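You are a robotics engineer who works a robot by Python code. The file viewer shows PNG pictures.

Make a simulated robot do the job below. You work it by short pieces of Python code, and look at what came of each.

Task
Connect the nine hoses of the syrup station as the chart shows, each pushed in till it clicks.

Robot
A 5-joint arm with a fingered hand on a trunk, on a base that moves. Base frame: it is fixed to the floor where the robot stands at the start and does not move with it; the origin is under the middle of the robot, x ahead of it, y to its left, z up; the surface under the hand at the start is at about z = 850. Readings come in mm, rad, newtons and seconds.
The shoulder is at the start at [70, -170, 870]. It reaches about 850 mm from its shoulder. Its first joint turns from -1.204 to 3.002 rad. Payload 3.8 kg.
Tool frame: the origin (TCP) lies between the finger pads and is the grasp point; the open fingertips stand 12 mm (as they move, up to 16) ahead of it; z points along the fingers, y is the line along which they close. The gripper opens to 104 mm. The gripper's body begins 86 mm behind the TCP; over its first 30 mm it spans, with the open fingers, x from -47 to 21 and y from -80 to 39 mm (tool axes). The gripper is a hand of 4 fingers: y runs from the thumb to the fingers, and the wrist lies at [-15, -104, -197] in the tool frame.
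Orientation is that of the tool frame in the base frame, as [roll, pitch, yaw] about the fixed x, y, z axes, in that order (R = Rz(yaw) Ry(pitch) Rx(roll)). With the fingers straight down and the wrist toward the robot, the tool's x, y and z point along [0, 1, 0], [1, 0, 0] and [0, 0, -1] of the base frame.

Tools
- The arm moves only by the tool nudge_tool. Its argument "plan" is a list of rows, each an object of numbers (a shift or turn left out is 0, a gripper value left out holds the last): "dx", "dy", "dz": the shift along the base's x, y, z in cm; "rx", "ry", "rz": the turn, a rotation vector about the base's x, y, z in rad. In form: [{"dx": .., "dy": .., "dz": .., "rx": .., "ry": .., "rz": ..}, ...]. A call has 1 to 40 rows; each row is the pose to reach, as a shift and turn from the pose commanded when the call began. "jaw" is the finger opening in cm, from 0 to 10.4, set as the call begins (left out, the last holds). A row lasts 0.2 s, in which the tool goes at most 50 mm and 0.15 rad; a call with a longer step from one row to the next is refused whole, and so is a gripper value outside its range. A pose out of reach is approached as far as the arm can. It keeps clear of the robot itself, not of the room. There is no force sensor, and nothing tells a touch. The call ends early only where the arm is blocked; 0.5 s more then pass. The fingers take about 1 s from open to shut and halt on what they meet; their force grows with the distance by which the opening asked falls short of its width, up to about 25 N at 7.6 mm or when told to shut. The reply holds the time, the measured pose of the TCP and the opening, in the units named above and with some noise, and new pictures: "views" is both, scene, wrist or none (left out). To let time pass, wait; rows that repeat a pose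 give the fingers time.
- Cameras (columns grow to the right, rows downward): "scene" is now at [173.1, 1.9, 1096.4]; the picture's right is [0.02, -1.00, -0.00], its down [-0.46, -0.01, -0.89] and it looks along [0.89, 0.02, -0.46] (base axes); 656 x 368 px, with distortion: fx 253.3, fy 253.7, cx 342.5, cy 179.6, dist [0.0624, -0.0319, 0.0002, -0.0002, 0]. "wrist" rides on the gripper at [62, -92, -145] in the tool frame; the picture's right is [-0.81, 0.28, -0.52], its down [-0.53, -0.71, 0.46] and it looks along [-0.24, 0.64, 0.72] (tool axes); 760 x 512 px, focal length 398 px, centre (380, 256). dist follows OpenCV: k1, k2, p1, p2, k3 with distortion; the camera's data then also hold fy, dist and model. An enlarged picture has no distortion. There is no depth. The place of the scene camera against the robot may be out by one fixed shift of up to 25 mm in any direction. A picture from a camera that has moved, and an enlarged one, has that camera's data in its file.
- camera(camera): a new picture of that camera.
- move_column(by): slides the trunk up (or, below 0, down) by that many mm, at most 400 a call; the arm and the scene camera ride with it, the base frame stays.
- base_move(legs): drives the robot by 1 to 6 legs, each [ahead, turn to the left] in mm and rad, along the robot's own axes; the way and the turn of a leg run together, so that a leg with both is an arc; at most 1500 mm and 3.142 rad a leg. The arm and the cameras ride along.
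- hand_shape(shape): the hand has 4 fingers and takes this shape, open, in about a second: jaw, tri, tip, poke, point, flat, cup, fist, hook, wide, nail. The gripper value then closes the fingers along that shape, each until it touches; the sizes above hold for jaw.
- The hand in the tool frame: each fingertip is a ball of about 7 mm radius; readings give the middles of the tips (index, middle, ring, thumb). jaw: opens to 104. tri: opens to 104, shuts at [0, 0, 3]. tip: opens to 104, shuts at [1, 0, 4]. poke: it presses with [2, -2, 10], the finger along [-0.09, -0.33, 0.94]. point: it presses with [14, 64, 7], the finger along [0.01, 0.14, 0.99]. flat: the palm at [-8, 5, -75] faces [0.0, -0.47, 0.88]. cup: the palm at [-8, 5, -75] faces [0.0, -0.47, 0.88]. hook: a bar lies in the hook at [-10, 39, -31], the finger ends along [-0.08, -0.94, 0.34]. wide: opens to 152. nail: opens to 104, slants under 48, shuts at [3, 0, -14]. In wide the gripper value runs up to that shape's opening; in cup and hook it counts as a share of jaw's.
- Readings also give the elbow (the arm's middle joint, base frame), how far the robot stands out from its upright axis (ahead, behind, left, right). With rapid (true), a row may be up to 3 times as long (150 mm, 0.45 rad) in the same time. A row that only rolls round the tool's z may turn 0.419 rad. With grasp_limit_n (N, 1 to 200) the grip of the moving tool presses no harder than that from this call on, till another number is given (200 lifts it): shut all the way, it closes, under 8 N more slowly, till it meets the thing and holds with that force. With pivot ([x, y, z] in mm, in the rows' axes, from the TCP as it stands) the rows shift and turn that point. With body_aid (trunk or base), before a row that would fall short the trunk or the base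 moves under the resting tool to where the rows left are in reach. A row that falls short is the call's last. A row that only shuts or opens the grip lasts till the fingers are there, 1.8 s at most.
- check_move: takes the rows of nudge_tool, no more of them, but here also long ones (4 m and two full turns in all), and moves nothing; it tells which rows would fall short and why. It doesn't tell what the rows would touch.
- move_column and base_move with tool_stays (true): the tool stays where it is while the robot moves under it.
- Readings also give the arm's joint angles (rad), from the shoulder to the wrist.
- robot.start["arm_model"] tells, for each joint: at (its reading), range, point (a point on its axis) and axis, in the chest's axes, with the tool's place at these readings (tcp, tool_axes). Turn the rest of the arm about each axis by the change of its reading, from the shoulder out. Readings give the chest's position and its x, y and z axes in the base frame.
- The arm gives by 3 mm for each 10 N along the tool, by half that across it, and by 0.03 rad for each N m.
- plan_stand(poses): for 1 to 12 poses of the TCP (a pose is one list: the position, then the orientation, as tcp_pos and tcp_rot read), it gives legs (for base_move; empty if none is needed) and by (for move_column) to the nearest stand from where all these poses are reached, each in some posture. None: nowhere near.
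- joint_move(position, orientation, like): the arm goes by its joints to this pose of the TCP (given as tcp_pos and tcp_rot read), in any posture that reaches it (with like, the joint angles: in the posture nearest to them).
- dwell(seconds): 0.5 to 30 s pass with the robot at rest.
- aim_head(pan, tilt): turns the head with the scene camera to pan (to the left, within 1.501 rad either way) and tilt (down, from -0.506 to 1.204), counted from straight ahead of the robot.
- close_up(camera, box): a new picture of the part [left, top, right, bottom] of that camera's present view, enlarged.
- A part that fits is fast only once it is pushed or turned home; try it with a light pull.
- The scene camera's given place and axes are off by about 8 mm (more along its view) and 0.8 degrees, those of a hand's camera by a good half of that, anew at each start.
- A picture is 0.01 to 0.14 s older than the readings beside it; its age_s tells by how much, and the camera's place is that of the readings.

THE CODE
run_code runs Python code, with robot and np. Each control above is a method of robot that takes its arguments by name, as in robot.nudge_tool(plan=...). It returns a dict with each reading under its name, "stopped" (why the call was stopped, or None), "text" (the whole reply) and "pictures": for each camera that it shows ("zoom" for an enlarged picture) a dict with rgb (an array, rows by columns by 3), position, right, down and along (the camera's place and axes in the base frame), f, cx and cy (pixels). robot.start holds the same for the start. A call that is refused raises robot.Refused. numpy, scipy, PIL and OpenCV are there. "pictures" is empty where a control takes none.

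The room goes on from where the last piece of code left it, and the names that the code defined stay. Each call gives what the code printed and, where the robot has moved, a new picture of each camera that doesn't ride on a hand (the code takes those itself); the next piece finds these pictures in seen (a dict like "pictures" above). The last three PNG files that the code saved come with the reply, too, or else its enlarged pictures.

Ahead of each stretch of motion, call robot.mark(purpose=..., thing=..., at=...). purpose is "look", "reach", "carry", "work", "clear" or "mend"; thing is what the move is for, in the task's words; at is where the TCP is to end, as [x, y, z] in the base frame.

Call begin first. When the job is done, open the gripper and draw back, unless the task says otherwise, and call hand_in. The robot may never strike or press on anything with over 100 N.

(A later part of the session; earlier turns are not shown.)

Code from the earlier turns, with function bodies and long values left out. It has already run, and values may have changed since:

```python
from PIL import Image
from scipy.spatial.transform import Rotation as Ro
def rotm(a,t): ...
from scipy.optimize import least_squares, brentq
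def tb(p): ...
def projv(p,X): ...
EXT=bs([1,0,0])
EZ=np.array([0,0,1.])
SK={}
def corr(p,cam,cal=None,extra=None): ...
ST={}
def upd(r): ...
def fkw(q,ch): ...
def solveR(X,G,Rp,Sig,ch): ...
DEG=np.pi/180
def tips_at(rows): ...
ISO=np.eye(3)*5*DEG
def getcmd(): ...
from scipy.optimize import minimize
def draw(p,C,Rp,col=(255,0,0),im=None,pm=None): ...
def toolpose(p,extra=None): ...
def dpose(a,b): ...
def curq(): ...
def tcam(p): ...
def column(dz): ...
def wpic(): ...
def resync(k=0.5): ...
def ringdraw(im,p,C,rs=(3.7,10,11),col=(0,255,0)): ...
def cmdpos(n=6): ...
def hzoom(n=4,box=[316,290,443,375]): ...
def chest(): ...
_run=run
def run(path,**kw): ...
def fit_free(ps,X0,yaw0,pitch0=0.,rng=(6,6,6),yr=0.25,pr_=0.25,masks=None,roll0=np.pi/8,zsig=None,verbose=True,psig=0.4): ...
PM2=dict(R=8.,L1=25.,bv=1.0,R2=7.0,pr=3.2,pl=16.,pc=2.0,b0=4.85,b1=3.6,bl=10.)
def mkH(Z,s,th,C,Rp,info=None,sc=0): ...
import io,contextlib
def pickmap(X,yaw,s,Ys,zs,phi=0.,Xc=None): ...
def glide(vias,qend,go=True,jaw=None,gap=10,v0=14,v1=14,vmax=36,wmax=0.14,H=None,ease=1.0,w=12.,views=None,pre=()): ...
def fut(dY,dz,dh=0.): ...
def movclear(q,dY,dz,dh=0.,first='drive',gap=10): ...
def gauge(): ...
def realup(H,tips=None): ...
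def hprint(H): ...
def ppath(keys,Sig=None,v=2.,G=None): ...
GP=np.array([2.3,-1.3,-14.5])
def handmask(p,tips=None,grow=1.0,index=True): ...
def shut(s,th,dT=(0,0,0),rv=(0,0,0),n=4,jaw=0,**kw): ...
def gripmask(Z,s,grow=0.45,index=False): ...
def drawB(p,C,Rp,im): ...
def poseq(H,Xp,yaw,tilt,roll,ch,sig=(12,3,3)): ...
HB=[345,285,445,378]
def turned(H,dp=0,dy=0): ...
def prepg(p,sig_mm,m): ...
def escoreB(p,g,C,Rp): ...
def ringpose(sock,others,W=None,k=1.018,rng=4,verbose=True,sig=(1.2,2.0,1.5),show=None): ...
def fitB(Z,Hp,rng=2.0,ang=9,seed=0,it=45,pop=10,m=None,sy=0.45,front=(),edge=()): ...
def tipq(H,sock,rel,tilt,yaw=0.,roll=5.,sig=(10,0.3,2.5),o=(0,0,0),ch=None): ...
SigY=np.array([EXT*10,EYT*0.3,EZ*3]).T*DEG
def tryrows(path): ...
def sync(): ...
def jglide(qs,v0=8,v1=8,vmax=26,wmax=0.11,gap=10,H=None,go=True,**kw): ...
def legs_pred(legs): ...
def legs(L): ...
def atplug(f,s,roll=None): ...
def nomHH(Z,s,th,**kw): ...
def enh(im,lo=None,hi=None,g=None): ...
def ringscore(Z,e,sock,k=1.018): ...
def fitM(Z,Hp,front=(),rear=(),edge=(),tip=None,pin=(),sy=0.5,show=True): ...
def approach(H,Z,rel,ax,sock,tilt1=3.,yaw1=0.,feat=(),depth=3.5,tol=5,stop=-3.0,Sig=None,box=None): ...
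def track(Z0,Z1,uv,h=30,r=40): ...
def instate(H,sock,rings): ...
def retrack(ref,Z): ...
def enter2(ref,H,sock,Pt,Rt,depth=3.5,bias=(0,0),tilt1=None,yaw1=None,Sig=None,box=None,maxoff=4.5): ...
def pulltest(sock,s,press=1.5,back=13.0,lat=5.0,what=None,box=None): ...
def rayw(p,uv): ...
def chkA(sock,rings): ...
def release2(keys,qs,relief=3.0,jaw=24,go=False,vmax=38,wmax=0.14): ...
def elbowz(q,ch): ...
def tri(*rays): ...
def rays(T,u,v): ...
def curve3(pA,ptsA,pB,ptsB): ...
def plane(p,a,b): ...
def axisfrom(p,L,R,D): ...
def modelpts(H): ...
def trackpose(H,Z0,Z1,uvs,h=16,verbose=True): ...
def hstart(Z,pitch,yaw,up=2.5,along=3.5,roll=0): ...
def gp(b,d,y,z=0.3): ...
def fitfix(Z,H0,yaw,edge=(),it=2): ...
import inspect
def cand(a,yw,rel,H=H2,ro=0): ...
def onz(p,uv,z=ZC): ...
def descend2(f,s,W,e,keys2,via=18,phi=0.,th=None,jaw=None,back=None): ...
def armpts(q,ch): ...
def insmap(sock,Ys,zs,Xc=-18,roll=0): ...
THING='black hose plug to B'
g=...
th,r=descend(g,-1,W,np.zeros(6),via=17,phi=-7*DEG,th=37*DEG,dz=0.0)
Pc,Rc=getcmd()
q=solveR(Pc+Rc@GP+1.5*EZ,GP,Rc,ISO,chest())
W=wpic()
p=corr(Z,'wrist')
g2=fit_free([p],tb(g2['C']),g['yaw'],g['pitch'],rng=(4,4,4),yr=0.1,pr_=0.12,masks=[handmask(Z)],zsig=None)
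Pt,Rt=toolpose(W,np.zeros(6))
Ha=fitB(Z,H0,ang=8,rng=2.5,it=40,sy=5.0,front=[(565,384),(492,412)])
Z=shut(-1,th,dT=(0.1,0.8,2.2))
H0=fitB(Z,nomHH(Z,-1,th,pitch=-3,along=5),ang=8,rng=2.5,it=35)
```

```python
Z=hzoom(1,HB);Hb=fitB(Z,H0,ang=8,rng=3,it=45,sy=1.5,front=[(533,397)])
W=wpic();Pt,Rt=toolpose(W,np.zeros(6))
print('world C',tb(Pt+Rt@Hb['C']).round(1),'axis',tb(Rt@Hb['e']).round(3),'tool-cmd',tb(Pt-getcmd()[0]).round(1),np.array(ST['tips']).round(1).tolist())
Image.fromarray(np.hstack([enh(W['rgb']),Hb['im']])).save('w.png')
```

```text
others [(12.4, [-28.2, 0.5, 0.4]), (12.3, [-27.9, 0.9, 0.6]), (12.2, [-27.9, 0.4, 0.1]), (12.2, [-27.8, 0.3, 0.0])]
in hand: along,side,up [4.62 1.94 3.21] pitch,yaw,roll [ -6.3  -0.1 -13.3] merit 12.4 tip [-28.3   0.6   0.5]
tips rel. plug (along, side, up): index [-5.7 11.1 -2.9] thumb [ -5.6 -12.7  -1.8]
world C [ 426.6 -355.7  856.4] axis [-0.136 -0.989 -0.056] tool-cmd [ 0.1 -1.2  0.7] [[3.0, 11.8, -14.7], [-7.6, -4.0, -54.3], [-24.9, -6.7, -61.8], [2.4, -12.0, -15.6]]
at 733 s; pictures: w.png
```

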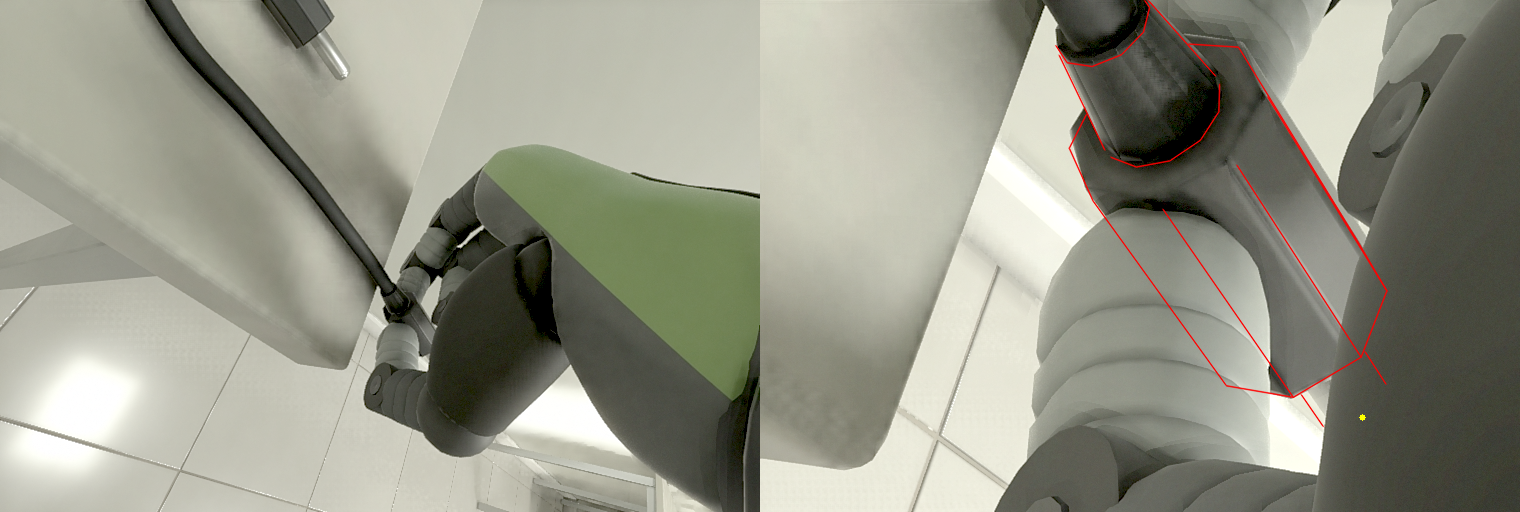

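```python
res=[]
p=tcam(Z);vd=Hb['C']-p['position'];vd/=np.linalg.norm(vd)
for k,ro in ((-2,0),(-4,6),(0,8),(-3,10)):
    Hs=mkH(Z,-1,th,Hb['C']+vd*k,Hb['R']@rotm(np.array([1.,0,0]),ro*DEG))
    with contextlib.redirect_stdout(io.StringIO()):h=fitB(Z,Hs,ang=5,rng=1.5,it=30,sy=3,front=[(533,397)],edge=[(311,130),(485,38),(467,162),(503,95)])
    hprint(h);realup(h);res.append(h)
res.sort(key=lambda h:-h['merit'] if 'merit' in h else h['sc'])
Image.fromarray(np.hstack([res[0]['im'],res[-1]['im']])).save('w.png');print(res[0].keys())
```

```text
in hand: along,side,up [14.07  8.35 -0.18] pitch,yaw,roll [-11.1  -7.1  -4.8] merit 4.2 tip [-34.8   3.5   6.6]
tips rel. plug (along, side, up): index [-15.    2.9   2.9] thumb [-11.9 -20.7   3.4]
in hand: along,side,up [ 0.37 -0.73  5.82] pitch,yaw,roll [-6.2  3.5 -5.7] merit 3.9 tip [-26.4  -0.3  -4.1]
tips rel. plug (along, side, up): index [-0.8 13.9 -6. ] thumb [-2.3 -9.9 -4.8]
in hand: along,side,up [ 0.85 -0.42  5.6 ] pitch,yaw,roll [-6.4  3.2 -5.5] merit 3.7 tip [-26.7  -0.1  -3.8]
tips rel. plug (along, side, up): index [-1.4 13.6 -5.7] thumb [ -2.7 -10.2  -4.5]
in hand: along,side,up [ 0.02 -0.96  5.95] pitch,yaw,roll [-6.1  3.7 -5.8] merit 3.9 tip [-26.1  -0.4  -4.4]
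tips rel. plug (along, side, up): index [-0.4 14.1 -6.2] thumb [-1.9 -9.7 -5. ]
dict_keys(['x', 'C', 'R', 'e', 'F', 'tip', 'sc', 's', 'th', 'info', 'im'])
at 733 s; pictures: w.png
```

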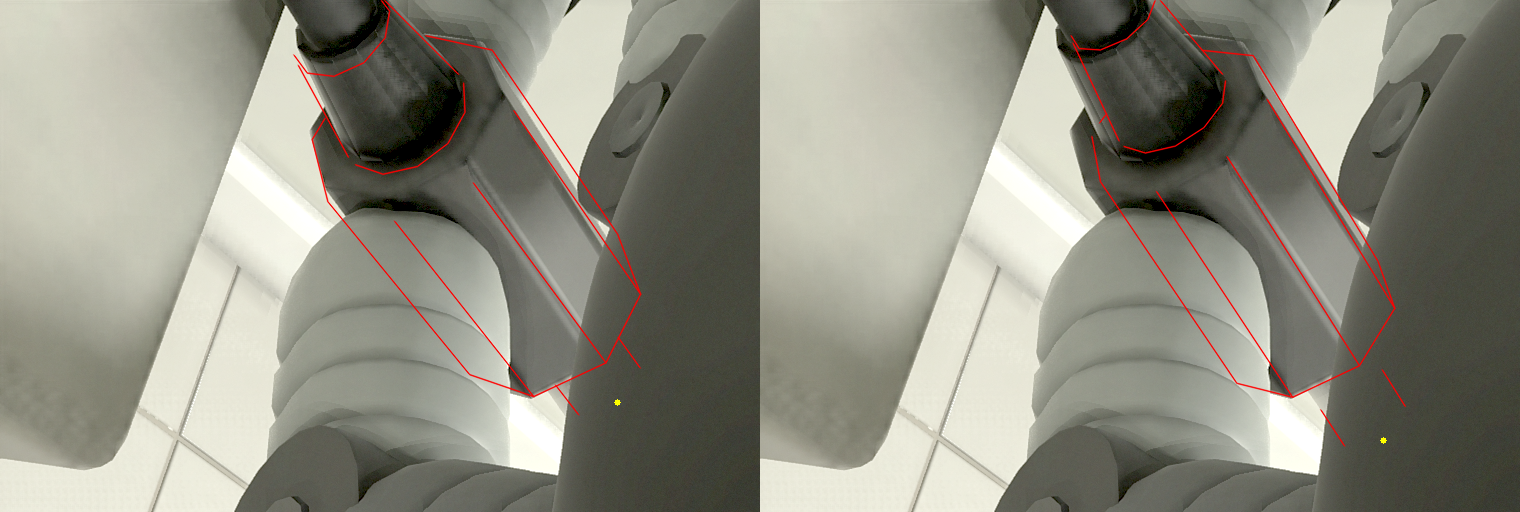

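```python
H0=Hb;p0=corr(W,'wrist');a=onz(p0,(346,76));b=onz(p0,(318,38));print('k2R tip',a.round(0),'front',b.round(0),np.arctan2(*(a-b)[1::-1])/DEG)
for X_,yw in (((531,-142),-100),((531,-142),-90),((480,-248),-100),((480,-248),-92)):
    print(X_,yw);pickmap(X_,yw*DEG,-1,(-275,-245,-215,-185),range(1360,1481,15),2.3*DEG)
```

```text
k2R tip [ 482. -272.  858.] front [ 481. -257.  858.] -86.19700444567044
(531, -142) -100
      -275 -245 -215 -185
 1360    .    .    .    .
 1375    .    .    .    .
 1390    .    .    .    .
 1405    .    .    .    .
 1420  6.8    .    .    .
 1435  2.6  8.1    .    .
 1450  0.4  3.3  8.4    .
 1465  0.1  0.6  3.3  7.4
 1480  1.9  0.1  0.5  2.5
(531, -142) -90
      -275 -245 -215 -185
 1360    .    .    .    .
 1375    .    .    .    .
 1390  6.6    .    .    .
 1405  2.4  6.5    .    .
 1420  0.3  2.1  5.2  8.5
 1435  0.3  0.2  1.3  3.0
 1450  2.3  0.5  0.0  0.3
 1465  6.6  3.1  1.2  0.4
 1480    .  8.0  4.9  3.0
(480, -248) -100
      -275 -245 -215 -185
 1360    .    .    .    .
 1375    .    .    .    .
 1390    .    .    .    .
 1405    .    .    .    .
 1420    .    .    .    .
 1435    .    .    .    .
 1450  4.8  6.8  7.6  7.0
 1465  1.1  2.1  2.7  2.5
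 1480  0.0  0.1  0.3  0.3
(480, -248) -92
      -275 -245 -215 -185
 1360    .    .    .    .
 1375    .    .    .    .
 1390    .    .    .    .
 1405  6.2  6.7  5.5    .
 1420  1.5  1.8  1.4    .
 1435  0.0  0.0  0.0  0.3
 1450  1.3  1.0  1.1  1.7
 1465  5.0  4.3  4.4  5.4
 1480    .    .    .    .
at 733 s; pictures: none, as the robot has not moved
```

```python
ch=chest();c2=fut(0,1430-ch[0][2]);Hp=turned(H0,-4,0)
qe=tipq(Hp,'B',(-20,0,1),5,roll=9,sig=(10,0.3,2),o=(-0.6,-1.4,-0.4),ch=c2);Pe,Re=fkw(qe['q'],ch);print(tb(Pe+Re@GP).round(0))
pth=glide([np.array([428,-338,885]),np.array([480,-250,935]),np.array([560,-100,955]),np.array([625,25,948])],qe['q'],go=False,H=H0,v0=10,v1=12,vmax=34);print(tryrows(pth))
```

```text
tip (-20, 0, 1) roll 9 tilt 5.0 yaw -0.0 theta 32 [-0.32  0.91  0.77  0.25  0.47] m 0.73 (12.2, 'idxDIP', 'bootA')
[677.  71. 936.]
rows 24 min clear (28.3, 'idxDIP', 'table') min margin 0.06
   [ 426. -347.  862.] [-1.05  0.55  1.53 -1.04  1.89] [-0.11 -0.99 -0.05] [ 0.99 -0.1  -0.13]
   [ 437. -319.  903.] [-1.09  0.64  1.71 -1.25  1.74] [ 0.08 -0.99  0.08] [ 0.99  0.07 -0.13]
   [ 469. -269.  928.] [-1.09  0.77  1.79 -1.3   1.6 ] [ 0.3  -0.94  0.14] [ 0.95  0.28 -0.16]
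   [ 500. -215.  941.] [-1.09  0.91  1.82 -1.22  1.46] [ 0.53 -0.84  0.14] [ 0.84  0.5  -0.2 ]
   [ 529. -159.  950.] [-1.09  1.04  1.79 -1.07  1.33] [ 0.74 -0.67  0.12] [ 0.67  0.7  -0.25]
   [ 558. -104.  954.] [-1.06  1.15  1.72 -0.87  1.2 ] [ 0.88 -0.46  0.08] [ 0.47  0.84 -0.27]
   [581. -56. 952.] [-1.03  1.21  1.59 -0.58  1.09] [ 0.97 -0.26 -0.  ] [ 0.25  0.93 -0.26]
   [583. -51. 953.] [-1.01  1.21  1.46 -0.27  1.1 ] [ 0.97 -0.18 -0.16] [ 0.14  0.97 -0.22]
   [586. -46. 952.] [-1.    1.21  1.32  0.04  1.11] [ 0.95 -0.09 -0.31] [ 0.04  0.99 -0.16]
   [594. -29. 951.] [-0.94  1.19  1.21  0.25  1.06] [ 0.93  0.01 -0.37] [-0.04  1.   -0.07]
   [625.  25. 947.] [-0.68  1.06  1.07  0.24  0.78] [ 0.98  0.09 -0.19] [-0.07  0.99  0.07]
   [664.  62. 939.] [-0.41  0.94  0.85  0.26  0.54] [ 1.    0.05 -0.03] [-0.04  0.99  0.15]
   [677.  71. 936.] [-0.32  0.91  0.77  0.25  0.47] [1.   0.01 0.02] [-0.02  0.99  0.16]
would fall short: row 15, 16, 17, 18, 19, 20, 21 (row 15: the arm can't take that pose from this posture; short by 2.0 mm and 0.105 rad; another posture of the arm reache
at 733 s; pictures: scene
```

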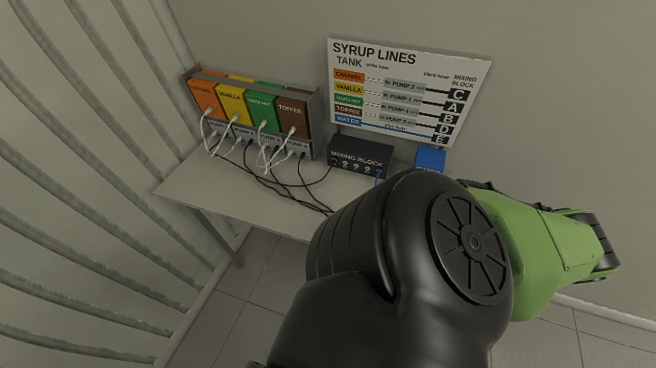

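```python
qs=[]
for X_,yw,ro in (((431,-332,890),-92,-6),((500,-200,936),-62,-8),((572,-60,948),-32,-8),((635,35,944),-12,0)):
    q=poseq(H0,X_,yw,4,ro,ch,sig=(12,2,6));qs.append(q)
```

```text
(431, -332, 890) roll -5 tilt 4 yaw -92 [-1.05  0.6   1.65 -1.26  1.8 ] m 0.10 (36.3, 'idxDIP', 'table')
(500, -200, 936) roll -9 tilt 4 yaw -62 [-1.06  0.9   1.8  -1.21  1.55] m 0.09 (80.9, 'idxDIP', 'table')
(572, -60, 948) roll -10 tilt 4 yaw -32 [-0.88  1.06  1.64 -0.9   1.12] m 0.28 (92.3, 'idxDIP', 'table')
(635, 35, 944) roll -5 tilt 4 yaw -12 [-0.59  1.01  1.29 -0.44  0.69] m 0.56 (72.1, 'idxDIP', 'bootA')
at 733 s; pictures: none, as the robot has not moved
```

```python
jglide([q['q'] for q in qs]+[qe['q']],go=False,H=H0,v0=10,v1=12,vmax=32,wmax=0.12);print(movclear(qe['q'],0,1430-ch[0][2]))
```

```text
rows 22 min clear (10.7, 'thDist', 'table') min margin 0.09
   [ 423. -350.  859.] [-1.03  0.54  1.52 -1.08  1.89] [-0.14 -0.99 -0.03]
   [ 434. -324.  892.] [-1.06  0.61  1.66 -1.26  1.79] [-0.01 -1.    0.07]
   [ 460. -271.  909.] [-1.06  0.72  1.74 -1.25  1.7 ] [ 0.18 -0.98  0.05]
   [ 488. -219.  928.] [-1.06  0.85  1.79 -1.23  1.61] [ 0.38 -0.92  0.05]
   [ 517. -174.  941.] [-1.04  0.95  1.79 -1.17  1.45] [ 0.58 -0.81  0.09]
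   [ 545. -119.  945.] [-0.98  1.02  1.73 -1.06  1.3 ] [ 0.72 -0.68  0.09]
   [570. -64. 948.] [-0.88  1.06  1.65 -0.91  1.14] [ 0.84 -0.54  0.07]
   [600. -11. 946.] [-0.75  1.04  1.5  -0.7   0.9 ] [ 0.93 -0.37  0.07]
   [636.  37. 944.] [-0.58  1.01  1.28 -0.43  0.68] [ 0.98 -0.2   0.07]
   [664.  65. 942.] [-0.45  0.97  1.05 -0.12  0.55] [ 1.   -0.08  0.05]
   [676.  72. 937.] [-0.34  0.92  0.81  0.2   0.47] [1.   0.   0.03]
every row is in reach
(11.6, 'idxDIP', 'bootA')
at 733 s; pictures: scene
```

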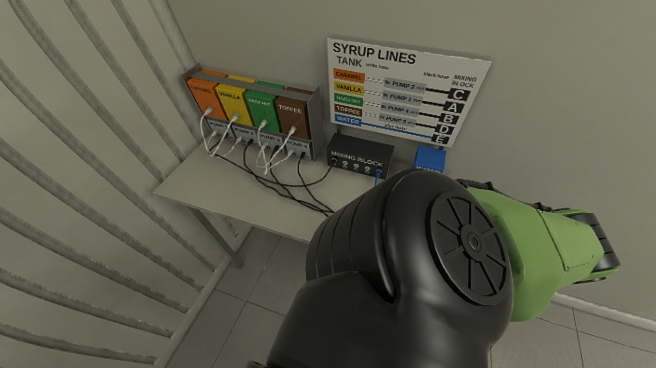

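```python
robot.mark(purpose='carry',thing=THING,at=[float(v) for v in qe['P']])
jglide([q['q'] for q in qs]+[qe['q']],H=H0,v0=10,v1=12,vmax=32,wmax=0.12);gauge()
if ST['gap']>6:column(1430-ST['CP'][2]);sync()
Z=hzoom(1,HB);W=wpic();p0=corr(W,'wrist');im=enh(W['rgb'])
for n in ('A','B','C','D','E'):
    if (SK[n]-p0['position'])@p0['along']>20:ringdraw(im,p0,SK[n],rs=(11,))
Image.fromarray(np.hstack([im,drawB(tcam(Z),H0['C'],H0['R'],enh(Z['rgb']))])).save('w.png');Image.fromarray(enh(Z['rgb'])).save('z.png')
```

```text
rows 22 min clear (10.7, 'thDist', 'table') min margin 0.09
t 737.5 tcp [686.   75.4 925.4] err [-0.2  0.7  0.4] [1. 3. 4.] gap 9.7 trunk+0 stopped: None
   push -0 N, side lean -0.1
tips [[2.9, 11.4, -14.2], [2.0, -12.4, -16.8]] gap 9.7
t 738.6 chest z 1431.1 tcp [685.7  75.6 882.9] tcp-cmd (array([1. , 2.5, 1.1]), array([0., 3., 1.])) None
cmd drift [ 0.9  1.3 -0.5]
at 739 s; pictures: scene, w.png, z.png
```

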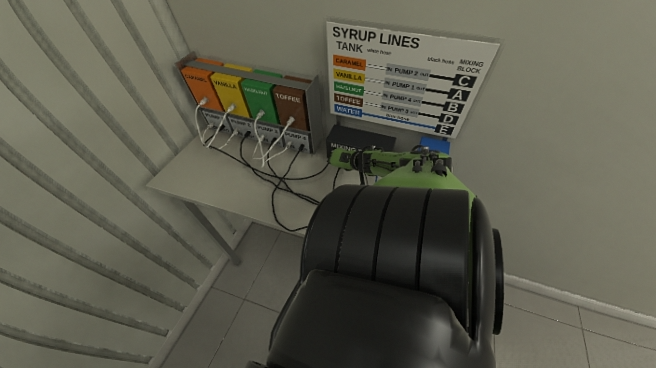

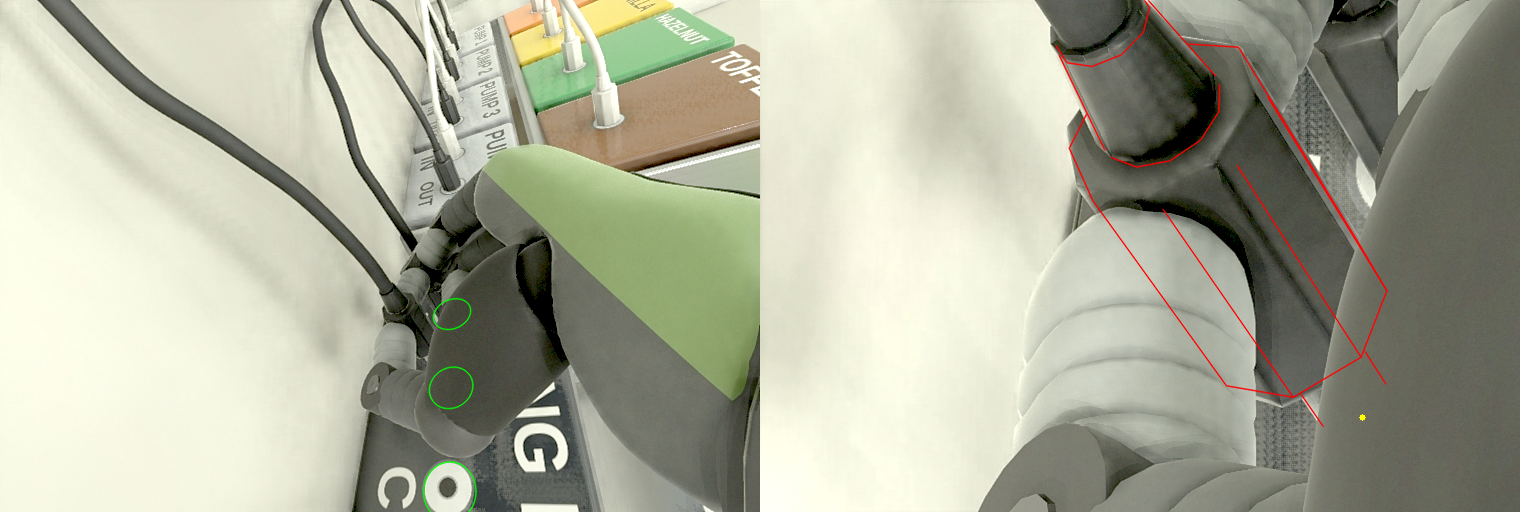

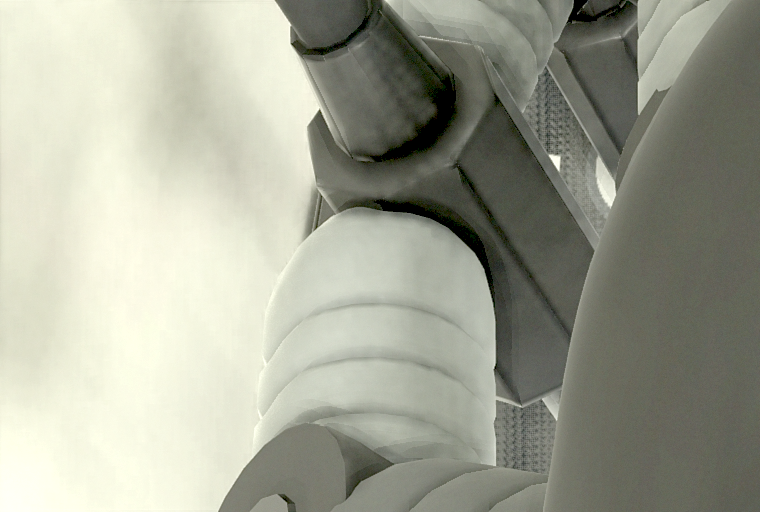

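```python
def polishB(Z,H,sy=0.6,sgs=(0.2,0.1),front=(),y0=None):
    p=tcam(Z);m=gripmask(Z,-1);t=np.array(ST['tips'])[[0,3]];y0=(t[0,1]+t[1,1])/2-0.2 if y0 is None else y0
    def f(y):return H['C']+y[:3],Ro.from_rotvec(H['R']@(y[3:]/[8,15,15])).as_matrix()@H['R']
    y=np.zeros(6);an=np.pi/8+np.arange(8)*np.pi/4
    def cost(y,g):
        C,R=f(y);Xp=C+R[:,0]*((GP-C)@R[:,0]);c=-escoreB(p,g,C,R)+0.01*((Xp[1]-y0)/sy)**2
        if len(front):
            uv=projv(p,C+13*R[:,0]+8*(np.outer(np.cos(an),R[:,1])+np.outer(np.sin(an),R[:,2])))
            for a in front:c+=0.005*np.min(((uv-a)**2).sum(1))
        return c
    for sg in sgs:
        g=prepg(p,sg,m)
        for k in range(2):
            r=minimize(cost,y,args=(g,),method='Nelder-Mead',options=dict(initial_simplex=np.vstack([y,y+np.eye(6)*sg*1.5]),xatol=0.01,fatol=1e-4,maxfev=600));y=r.x
    h=mkH(Z,-1,H['th'],*f(y),None,-r.fun*10);h['im']=drawB(p,h['C'],h['R'],enh(Z['rgb']));hprint(h);realup(h);return h
def pnpB(Z,H,front,rear,boot=(),sy=0.8):
    p=tcam(Z);t=np.array(ST['tips'])[[0,3]];y0=(t[0,1]+t[1,1])/2-0.2;an=np.pi/8+np.arange(8)*np.pi/4
    def f(y):return H['C']+y[:3],Ro.from_rotvec(H['R']@(y[3:]/[8,15,15])).as_matrix()@H['R']
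    def pts(y):
        C,R=f(y);V=8*(np.outer(np.cos(an),R[:,1])+np.outer(np.sin(an),R[:,2]));e=R[:,0];w=p['position']-C;w-=e*(w@e);w/=np.linalg.norm(w);tt=np.cross(e,w)
        Bc=C-e*(13+PM2['bl']);return projv(p,C+13*e+V),projv(p,C-11.8*e+V),projv(p,np.array([Bc+tt*PM2['b1'],Bc-tt*PM2['b1'],Bc+w*PM2['b1']]))
    A=pts(np.zeros(6));idx=[[int(np.argmin(((a-u)**2).sum(1))) for u in U] for a,U in zip(A,(front,rear,boot))]
    def res(y):
        A=pts(y);C,R=f(y);Xp=C+R[:,0]*((GP-C)@R[:,0])
        return np.concatenate([(a[i]-u)*w for a,U,I,w in zip(A,(front,rear,boot),idx,(1,0.5,0.3)) for u,i in zip(U,I)]+[[(Xp[1]-y0)/sy]])
    r=least_squares(res,np.zeros(6));print(idx,r.fun.round(1));h=mkH(Z,-1,H['th'],*f(r.x));h['im']=drawB(p,h['C'],h['R'],enh(Z['rgb']));hprint(h);realup(h);return h
H1=pnpB(Z,H0,[(521,406)],[(308,127),(316,184),(483,45),(497,98),(458,167)],[(291,42)])
H2=polishB(Z,H1,front=[(521,406)])
W,e,scs=ringpose(None,['C','P4O','tof','haz']);Pt,Rt=toolpose(W,e)
for H in (H1,H2):print('tip',tb(Pt+Rt@H['tip']-SK['B']).round(1),(np.arcsin(tb(Rt@H['e'])[1:])/DEG).round(1),tb(Pt-getcmd()[0]).round(1))
Image.fromarray(np.hstack([H1['im'],H2['im']])).save('w.png')
```

```text
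[[3], [5, 4, 0, 1, 2], [0]] [-0.1 -0.4 -0.6  1.1  0.1  0.3  0.9  0.2  1.5  0.6 -1.2 -1.  -0.9 -0.6  0. ]
in hand: along,side,up [2.39 0.46 4.28] pitch,yaw,roll [-8.8 -3.  -3.6] merit 0.0 tip [-27.7  -2.3  -2.8]
tips rel. plug (along, side, up): index [-4.  12.1 -4.3] thumb [ -3.2 -11.7  -1.8]
in hand: along,side,up [2.9  0.62 3.91] pitch,yaw,roll [-7.1 -1.3 -6.5] merit 11.1 tip [-27.5  -1.3  -1.5]
tips rel. plug (along, side, up): index [-4. 12. -4.] thumb [ -4.  -11.8  -1.4]
ring offset [ 0.72  1.02 -0.61] {'C': 0.18, 'P4O': 0.19, 'tof': 0.12, 'haz': 0.1}
tip [-22.4  -2.1   1.9] [-2.4  3.1] [-0.7 -0.4  0.1]
tip [-21.9  -0.9   0.8] [-0.5  1.7] [-0.7 -0.4  0.1]
at 739 s; pictures: w.png
```

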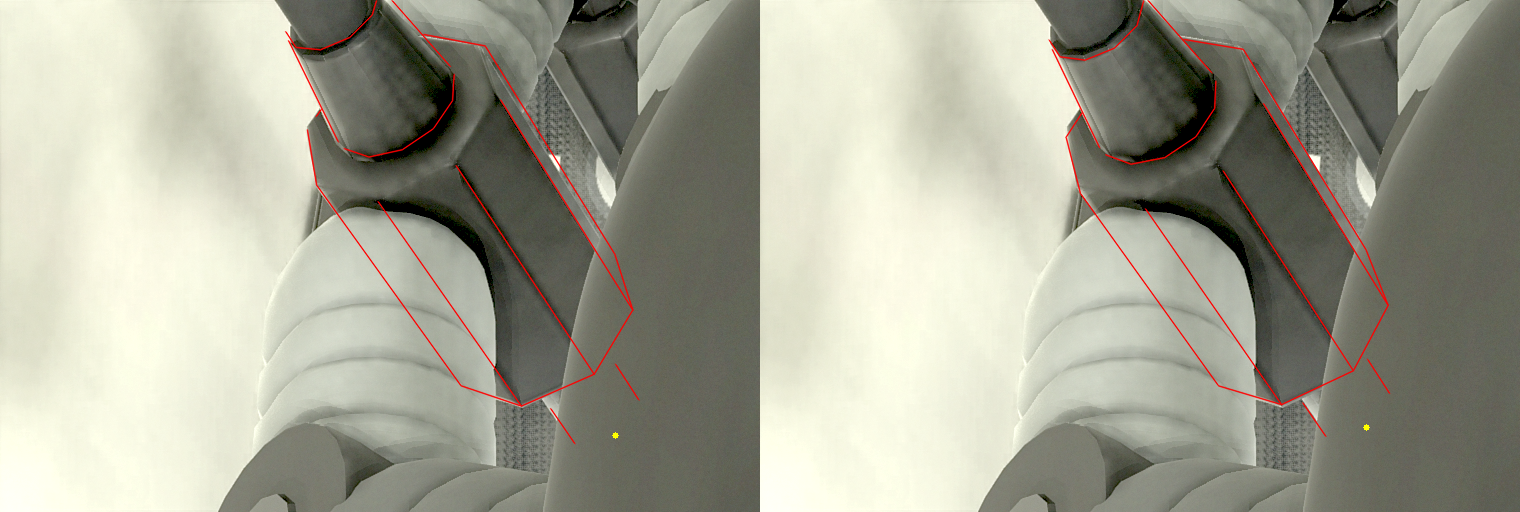

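```python
H=H2
run(ppath([((10,0.9,-0.8),(0,-1,0.5),5.0),((18,0.9,-0.8),(0,-1.5,0.5),3.5)],G=H['tip'],Sig=SigY));gauge()
Z=hzoom(1,HB);H3=polishB(Z,H,front=[(521,406)])
W,e,scs=ringpose(None,['C','P4O','tof','haz'],show='z.png');Pt,Rt=toolpose(W,e)
for H_ in (H,H3):print('tip',tb(Pt+Rt@H_['tip']-SK['B']).round(1),(np.arcsin(tb(Rt@H_['e'])[1:])/DEG).round(1),tb(Pt-getcmd()[0]).round(1))
Image.fromarray(np.hstack([ringdraw(H3['im'].copy(),corr(Z,'wrist',extra=e),SK['B'],rs=(3.7,10.18,11.2)),enh(Z['rgb'])])).save('w.png')
```

```text
rows 6 u [ 0.5  -0.05 -0.48] q [-0.15  0.86  0.49  0.46  0.38] (11.2, 'idxDIP', 'bootA')
t 740.3 tcp [703.2  77.7 879.9] err [-0.9  0.6 -0.4] [-7.  4.  5.] gap 9.7 trunk+0 stopped: None
   push -0 N, side lean -0.1
tips [[2.9, 11.4, -14.2], [2.0, -12.4, -16.8]] gap 9.7
in hand: along,side,up [2.83 0.56 3.89] pitch,yaw,roll [-7.  -1.2 -7.3] merit 11.2 tip [-27.4  -1.3  -1.4]
tips rel. plug (along, side, up): index [-3.9 12.1 -4. ] thumb [ -3.9 -11.7  -1.4]
ring offset [ 1.37  0.07 -0.59] {'C': 0.19, 'P4O': 0.23, 'tof': 0.1, 'haz': 0.08}
tip [-5.   0.4 -0.3] [-1.6  3.2] [-1.7 -0.1 -0.3]
tip [-5.   0.4 -0.4] [-1.5  3. ] [-1.7 -0.1 -0.3]
at 740 s; pictures: scene, z.png, w.png
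```

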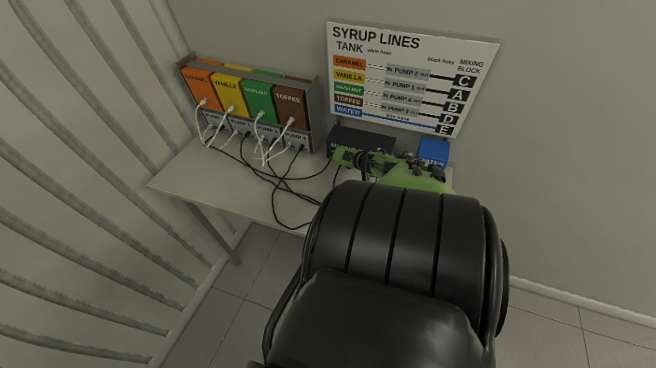

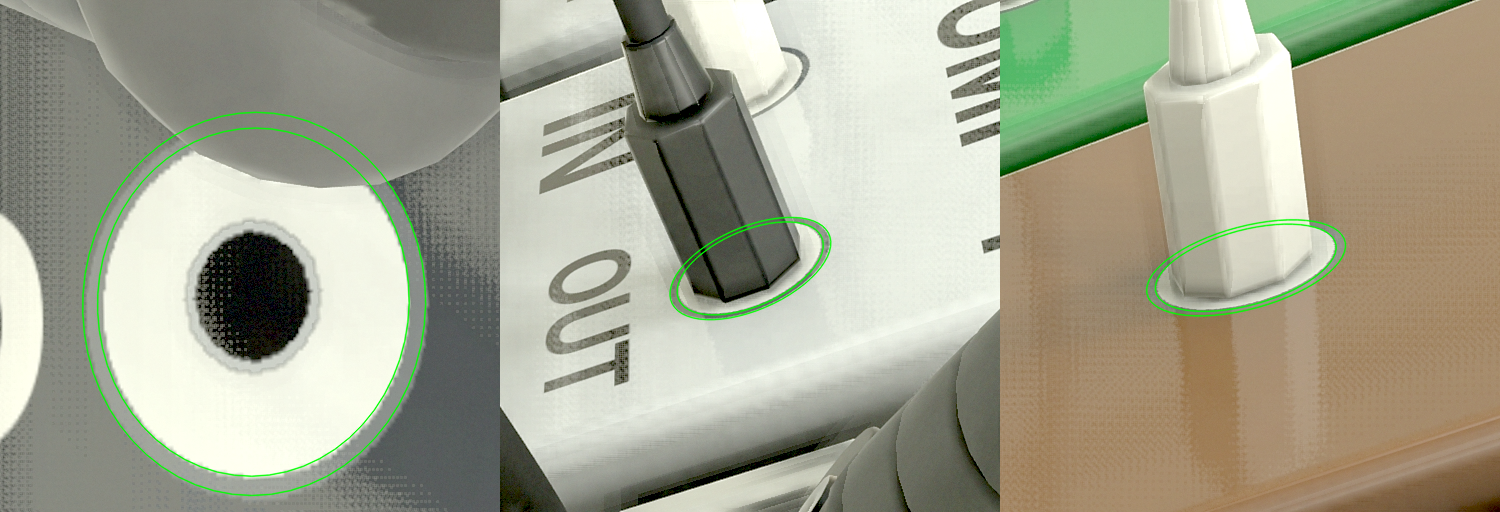

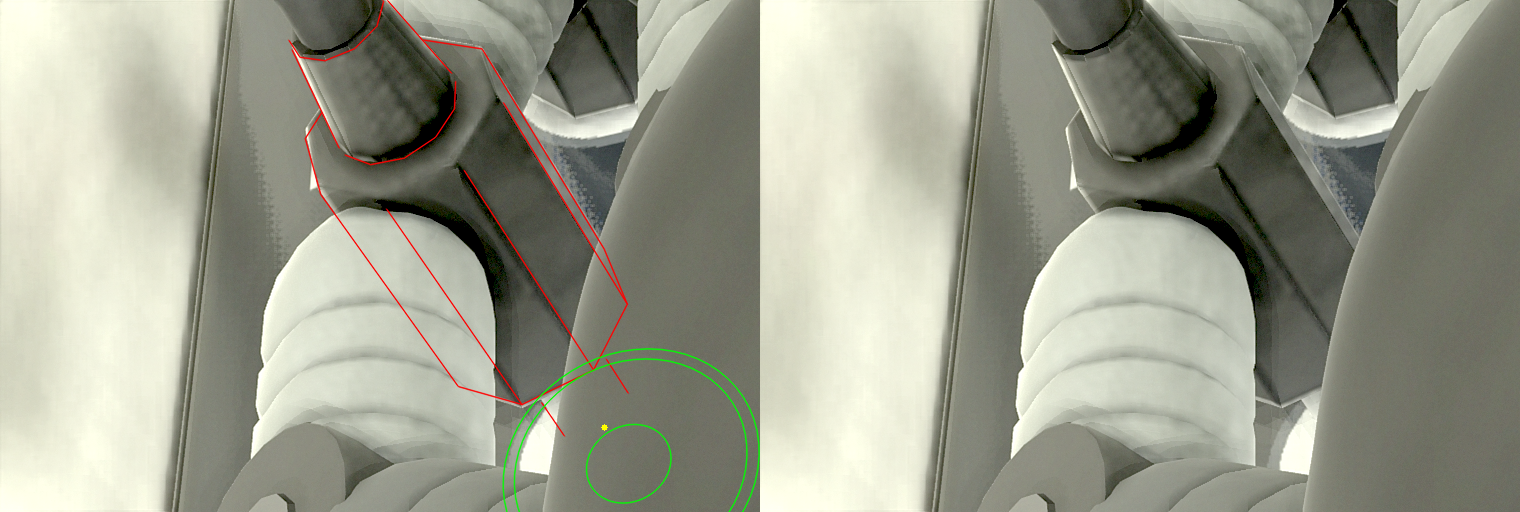

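```python
print(curq().round(2),np.arcsin(ST['R'][:,2]@EXT)/DEG)
for rv1,rv2 in (((2,-1,0),(4,-8,0)),((3,-2,0),(6,-9,0)),((2,-2,0),(2,-10,0))):
    try:
        pth=ppath([((3,-0.4,0.4),np.array(rv1)*0.3,4),((9,-0.4,0.4),rv1,2.5),((16,-1.2,0.2),(np.array(rv1)+rv2)/2,2.5),((28,-4.6,0.2),rv2,2.5)],Sig=SigY)
        for s_ in pth[3::3]+pth[-1:]:print('   ',s_['q'].round(2),'theta %.0f'%(np.arcsin(s_['R'][:,2]@EXT)/DEG),tb(s_['R'][:,1]).round(2))
        print(tryrows(pth))
    except Exception as ex:print(rv1,rv2,'fail',ex)
```

```text
[-0.15  0.86  0.49  0.46  0.38] 33.2200857695014
(2, -1, 0) (4, -8, 0) fail 'NoneType' object is not subscriptable
(3, -2, 0) (6, -9, 0) fail 'NoneType' object is not subscriptable
(2, -2, 0) (2, -10, 0) fail 'NoneType' object is not subscriptable
at 740 s; pictures: none, as the robot has not moved
```

```python
Hf=turned(H3,9,0)
for dz in (-10,-20,-30,-40):
    c2=fut(0,dz);print(dz)
    tipq(H3,'B',(-5,0,0),3,roll=10,sig=(10,0.3,2),ch=c2);tipq(Hf,'B',(25,-4,0),0,roll=10,sig=(10,0.3,2),ch=c2)
```

```text
-10
tip (-5, 0, 0) roll 12 tilt 3.0 yaw -0.1 theta 33 [-0.25  0.91  0.64  0.37  0.43] m 0.60 (12.5, 'idxDIP', 'bootA')
none
-20
tip (-5, 0, 0) roll 9 tilt 3.0 yaw 0.0 theta 33 [-0.33  0.95  0.76  0.27  0.48] m 0.72 (12.1, 'idxDIP', 'bootA')
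tip (25, -4, 0) roll 9 tilt -0.0 yaw 0.1 theta 39 [-0.2   0.92  0.57  0.33  0.33] m 0.54 (-6.2, 'ringPIP', 'mix')
-30
tip (-5, 0, 0) roll 8 tilt 3.0 yaw 0.1 theta 33 [-0.39  0.99  0.84  0.2   0.53] m 0.76 (11.8, 'idxDIP', 'bootA')
tip (25, -4, 0) roll 6 tilt -0.0 yaw 0.1 theta 39 [-0.28  0.96  0.7   0.23  0.39] m 0.66 (-6.2, 'ringPIP', 'mix')
-40
tip (-5, 0, 0) roll 6 tilt 3.0 yaw 0.1 theta 33 [-0.45  1.03  0.92  0.14  0.58] m 0.70 (11.6, 'idxDIP', 'bootA')
tip (25, -4, 0) roll 5 tilt -0.0 yaw 0.1 theta 39 [-0.35  1.    0.79  0.16  0.44] m 0.75 (-6.2, 'ringPIP', 'mix')
at 740 s; pictures: none, as the robot has not moved
```

```python
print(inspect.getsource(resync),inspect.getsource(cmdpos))
r=robot.move_column(by=-25.,tool_stays=True);upd(r);resync();print(r['stopped'],ST['CP'][2],tb(ST['P']).round(1),dpose((ST['P'],ST['R']),getcmd()));sync();gauge()
Z=hzoom(1,HB);H3=polishB(Z,H3,front=[(521,406)])
W,e,scs=ringpose(None,['C','P4O','tof']);Pt,Rt=toolpose(W,e)
print('tip',tb(Pt+Rt@H3['tip']-SK['B']).round(1),(np.arcsin(tb(Rt@H3['e'])[1:])/DEG).round(1),tb(Pt-getcmd()[0]).round(1),curq().round(2),dpose((ST['P'],ST['R']),getcmd()))
Image.fromarray(np.hstack([ringdraw(H3['im'].copy(),corr(Z,'wrist',extra=e),SK['B'],rs=(3.7,10.18,11.2)),enh(Z['rgb'])])).save('w.png')
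```

```text
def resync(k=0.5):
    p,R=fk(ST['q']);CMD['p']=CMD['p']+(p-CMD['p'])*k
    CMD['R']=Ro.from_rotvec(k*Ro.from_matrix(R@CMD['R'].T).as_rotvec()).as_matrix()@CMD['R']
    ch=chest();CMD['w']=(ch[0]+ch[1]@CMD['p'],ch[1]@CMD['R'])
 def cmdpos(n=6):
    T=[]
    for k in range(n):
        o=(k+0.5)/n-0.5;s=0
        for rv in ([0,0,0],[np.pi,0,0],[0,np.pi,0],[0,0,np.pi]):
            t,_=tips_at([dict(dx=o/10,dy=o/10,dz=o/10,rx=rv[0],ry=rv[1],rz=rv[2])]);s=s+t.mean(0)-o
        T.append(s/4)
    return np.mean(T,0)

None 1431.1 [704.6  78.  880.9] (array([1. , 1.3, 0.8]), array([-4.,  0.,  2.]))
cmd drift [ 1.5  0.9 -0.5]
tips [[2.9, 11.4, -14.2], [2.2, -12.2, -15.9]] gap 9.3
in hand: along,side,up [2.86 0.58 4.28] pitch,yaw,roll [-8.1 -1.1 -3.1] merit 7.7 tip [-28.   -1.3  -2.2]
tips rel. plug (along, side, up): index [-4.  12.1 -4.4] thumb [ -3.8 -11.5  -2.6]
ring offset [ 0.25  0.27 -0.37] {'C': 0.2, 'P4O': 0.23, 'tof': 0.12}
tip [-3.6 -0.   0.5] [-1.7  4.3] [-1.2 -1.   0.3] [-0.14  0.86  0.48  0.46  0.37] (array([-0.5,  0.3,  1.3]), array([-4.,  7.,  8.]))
at 741 s; pictures: scene, w.png
```

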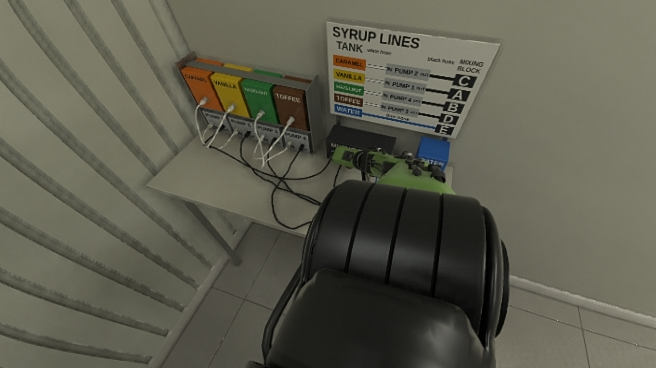

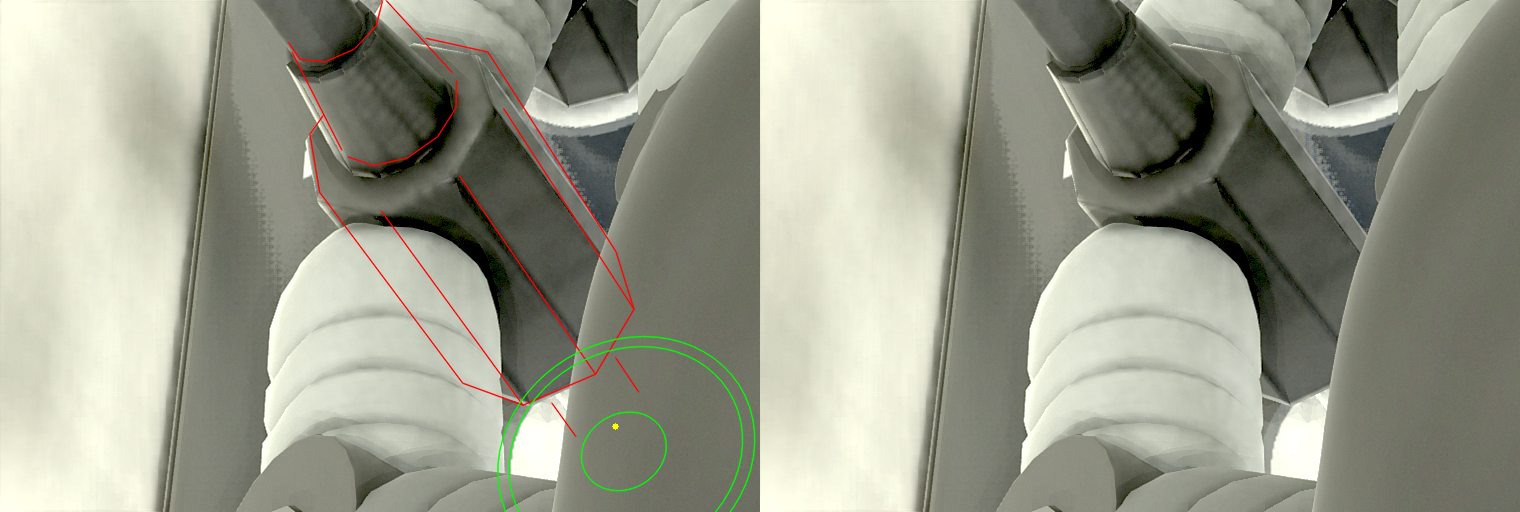

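```python
print(r['text'][:400])
c2=fut(0,-27);qe=tipq(H3,'B',(-7,0,0),3,roll=8,sig=(10,0.3,2),o=(-1.2,-1.0,0.3),ch=c2)
robot.mark(purpose='carry',thing=THING,at=[float(v) for v in qe['P']])
jglide([qe['q']],v0=8,v1=8,vmax=14,wmax=0.08);column(-27);sync();gauge()
Z=hzoom(1,HB);W,e,scs=ringpose(None,['C','P4O','tof']);Pt,Rt=toolpose(W,e)
Image.fromarray(np.hstack([ringdraw(drawB(tcam(Z),H3['C'],H3['R'],enh(Z['rgb'])),corr(Z,'wrist',extra=e),SK['B'],rs=(3.7,10.18,11.2)),enh(Z['rgb'])])).save('w.png')
```

```text
time_s: 740.7
tcp_pos: [708.2, -30.6, 880.9]
tcp_rot: [2.85, 0.565, 2.836]
finger_gap: 9.3
shape: nail
fingertips: [[2.9, 11.4, -14.2], [-8.1, -2.2, -59.1], [-25.2, -4.1, -64.4], [2.2, -12.2, -15.9]]
joint angles: [-0.157, 0.862, 0.0, 0.504, 0.0, 0.45, 0.38]
elbow: [384.7, -211.5, 1206.5]
out of reach, approached as far as the arm can: row 1
trunk travel left (down, up): [-881.0, 59.0]
robot x, y,
tip (-7, 0, 0) roll 10 tilt 3.0 yaw -0.1 theta 32 [-0.36  0.97  0.79  0.26  0.53] m 0.76 (11.0, 'idxDIP', 'bootA')
rows 4 min clear (10.0, 'idxDIP', 'plugA') min margin 0.48
t 742.1 tcp [701.1  77.2 905.9] err [-0.1  1.2 -0.5] [-2. 20. 11.] gap 9.8 trunk+0 stopped: None
   push -3 N, side lean -0.1
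t 743.1 chest z 1402.0 tcp [700.4  76.5 880.1] tcp-cmd (array([-0.2,  1.3, -1.8]), array([0., 7., 5.])) None
cmd drift [ 0.   0.8 -2.5]
tips [[2.9, 11.4, -14.2], [3.5, -12.7, -16.1]] gap 9.8
ring offset [ 0.32  0.8  -0.15] {'C': 0.2, 'P4O': 0.23, 'tof': 0.12}
at 743 s; pictures: scene, w.png
```

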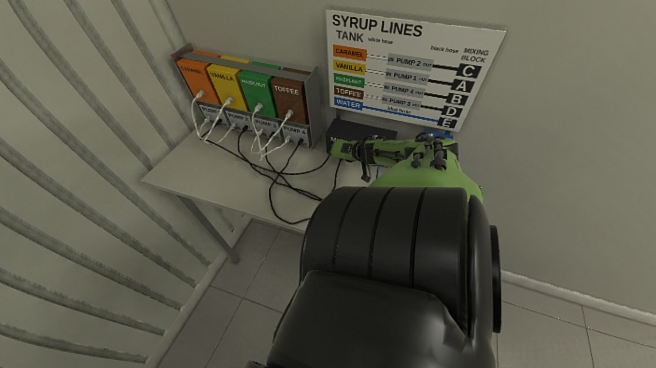

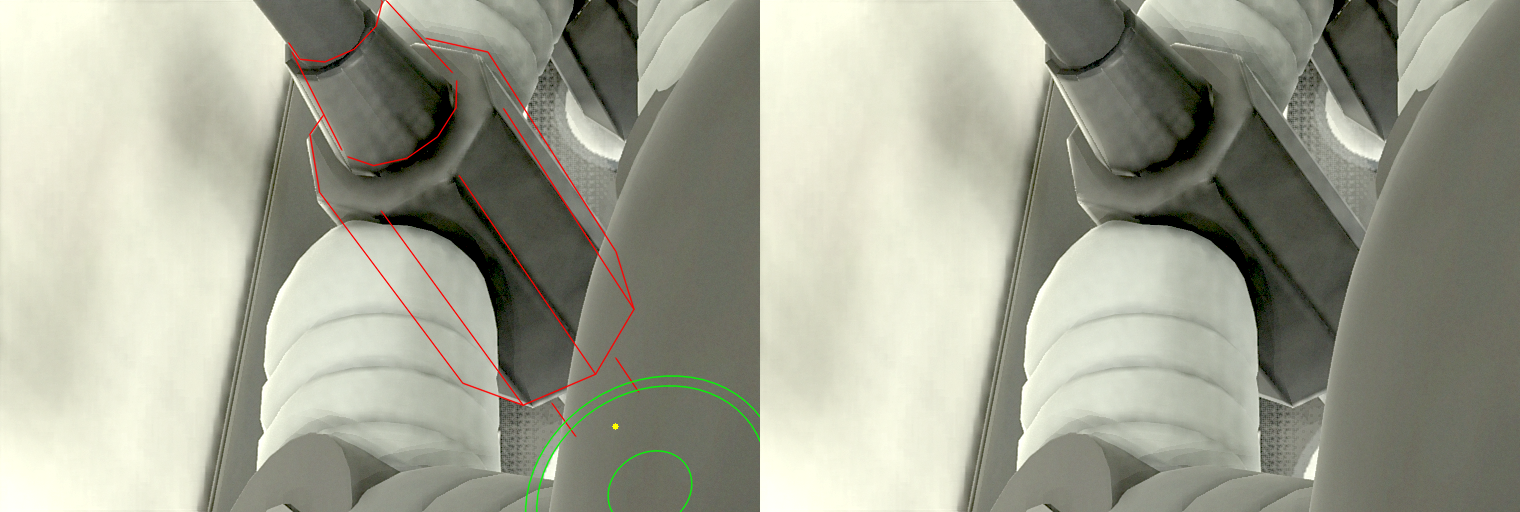

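```python
Z=hzoom(1,HB)
H1=pnpB(Z,H3,[(533,406)],[(308,139),(318,198),(479,56),(497,110),(457,178)],[(286,61)])
H2=polishB(Z,H1,front=[(533,406)])
for H in (H1,H2):print('tip',tb(Pt+Rt@H['tip']-SK['B']).round(1),(np.arcsin(tb(Rt@H['e'])[1:])/DEG).round(1),tb(Pt-getcmd()[0]).round(1))
Image.fromarray(np.hstack([H1['im'],H2['im']])).save('w.png')
print(dpose((Pt,Rt),getcmd()));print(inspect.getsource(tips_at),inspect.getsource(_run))
```

```text
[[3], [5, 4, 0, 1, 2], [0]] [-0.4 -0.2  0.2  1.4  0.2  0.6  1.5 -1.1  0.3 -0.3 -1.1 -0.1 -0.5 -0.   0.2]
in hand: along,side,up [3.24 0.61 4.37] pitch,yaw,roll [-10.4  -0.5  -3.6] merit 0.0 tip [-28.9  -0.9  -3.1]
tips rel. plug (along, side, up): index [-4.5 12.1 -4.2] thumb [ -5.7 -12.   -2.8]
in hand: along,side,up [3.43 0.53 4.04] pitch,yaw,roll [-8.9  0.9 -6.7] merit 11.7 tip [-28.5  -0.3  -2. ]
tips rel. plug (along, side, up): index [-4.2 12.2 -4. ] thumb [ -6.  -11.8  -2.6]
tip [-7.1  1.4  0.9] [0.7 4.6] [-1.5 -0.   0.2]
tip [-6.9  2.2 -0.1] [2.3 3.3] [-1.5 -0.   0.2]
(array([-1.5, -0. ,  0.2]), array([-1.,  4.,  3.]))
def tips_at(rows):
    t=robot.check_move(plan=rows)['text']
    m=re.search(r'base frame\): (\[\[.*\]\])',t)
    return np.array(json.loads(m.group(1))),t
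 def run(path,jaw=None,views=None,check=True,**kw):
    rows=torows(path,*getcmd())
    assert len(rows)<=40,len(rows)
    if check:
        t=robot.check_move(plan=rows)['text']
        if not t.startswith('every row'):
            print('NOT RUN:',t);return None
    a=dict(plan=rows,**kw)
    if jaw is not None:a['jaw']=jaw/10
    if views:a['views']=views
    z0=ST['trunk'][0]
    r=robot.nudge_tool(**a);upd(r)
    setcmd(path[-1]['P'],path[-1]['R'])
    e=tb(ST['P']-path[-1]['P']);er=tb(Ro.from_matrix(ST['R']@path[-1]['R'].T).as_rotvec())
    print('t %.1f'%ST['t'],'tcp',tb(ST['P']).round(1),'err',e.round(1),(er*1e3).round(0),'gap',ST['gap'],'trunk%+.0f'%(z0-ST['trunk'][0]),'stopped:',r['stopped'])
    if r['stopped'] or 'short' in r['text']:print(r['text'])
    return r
at 743 s; pictures: w.png
```

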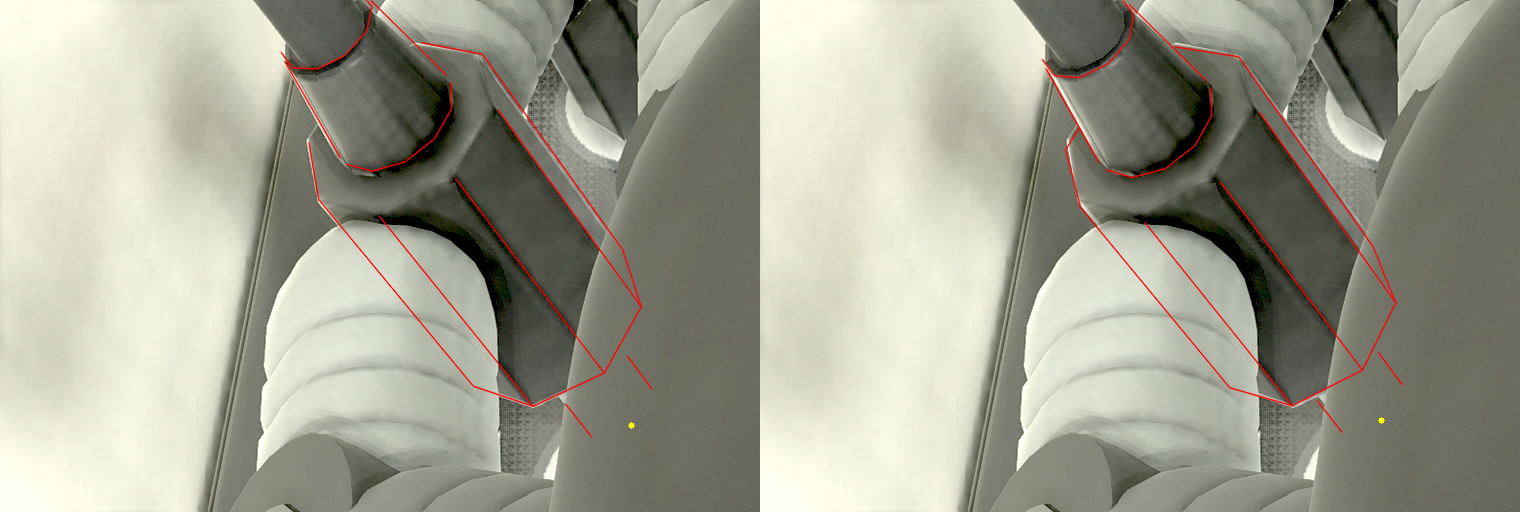

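```python
pth=ppath([((5,-2,0),(0,0,-1),4),((11,-2,0),(0,0,-1),2.5),((29,-6,0.2),(0,-8,-1),2.5)],Sig=SigY);print(tryrows(pth))
ref=dict(Z=Z,front=[(533,404),(457,178)])
H,ok=enter2(ref,H2,'B',Pt,Rt,depth=4.0,bias=(0.2,-0.2),yaw1=1.0)
Z1,W,e=instate(H,'B',['C','P4O','tof'])
```

```text
rows 14 u [-0.36  0.02  0.09] q [-0.29  0.96  0.7   0.24  0.37] (-3.7, 'ringPIP', 'mix')
every row is in reach
tip [-6.9  2.2 -0.1] axis [2.3 3.3]
rows 5 u [ 0.21 -0.01 -0.06] q [-0.31  0.96  0.71  0.33  0.54] (8.5, 'ringPIP', 'mix')
t 744.4 tcp [710.6  76.9 878.6] err [-1.1  1.7 -0.8] [-0. 10.  5.] gap 9.8 trunk+0 stopped: None
   push 0 N, side lean -0.2
tips [[2.9, 11.4, -14.2], [3.5, -12.7, -16.1]] gap 9.8
lean [-0.07 -0.17]
ring offset [1.84 0.62 0.25] {'C': 0.1, 'P4O': 0.23, 'tof': 0.1}
tip [ 2.9  0.6 -1.9] axis [0.9 3.1] GP [-29.9   0.4  -7.2] tool-cmd [-2.7  0.3 -1.4] theta 31
at 744 s; pictures: scene, w.png
```

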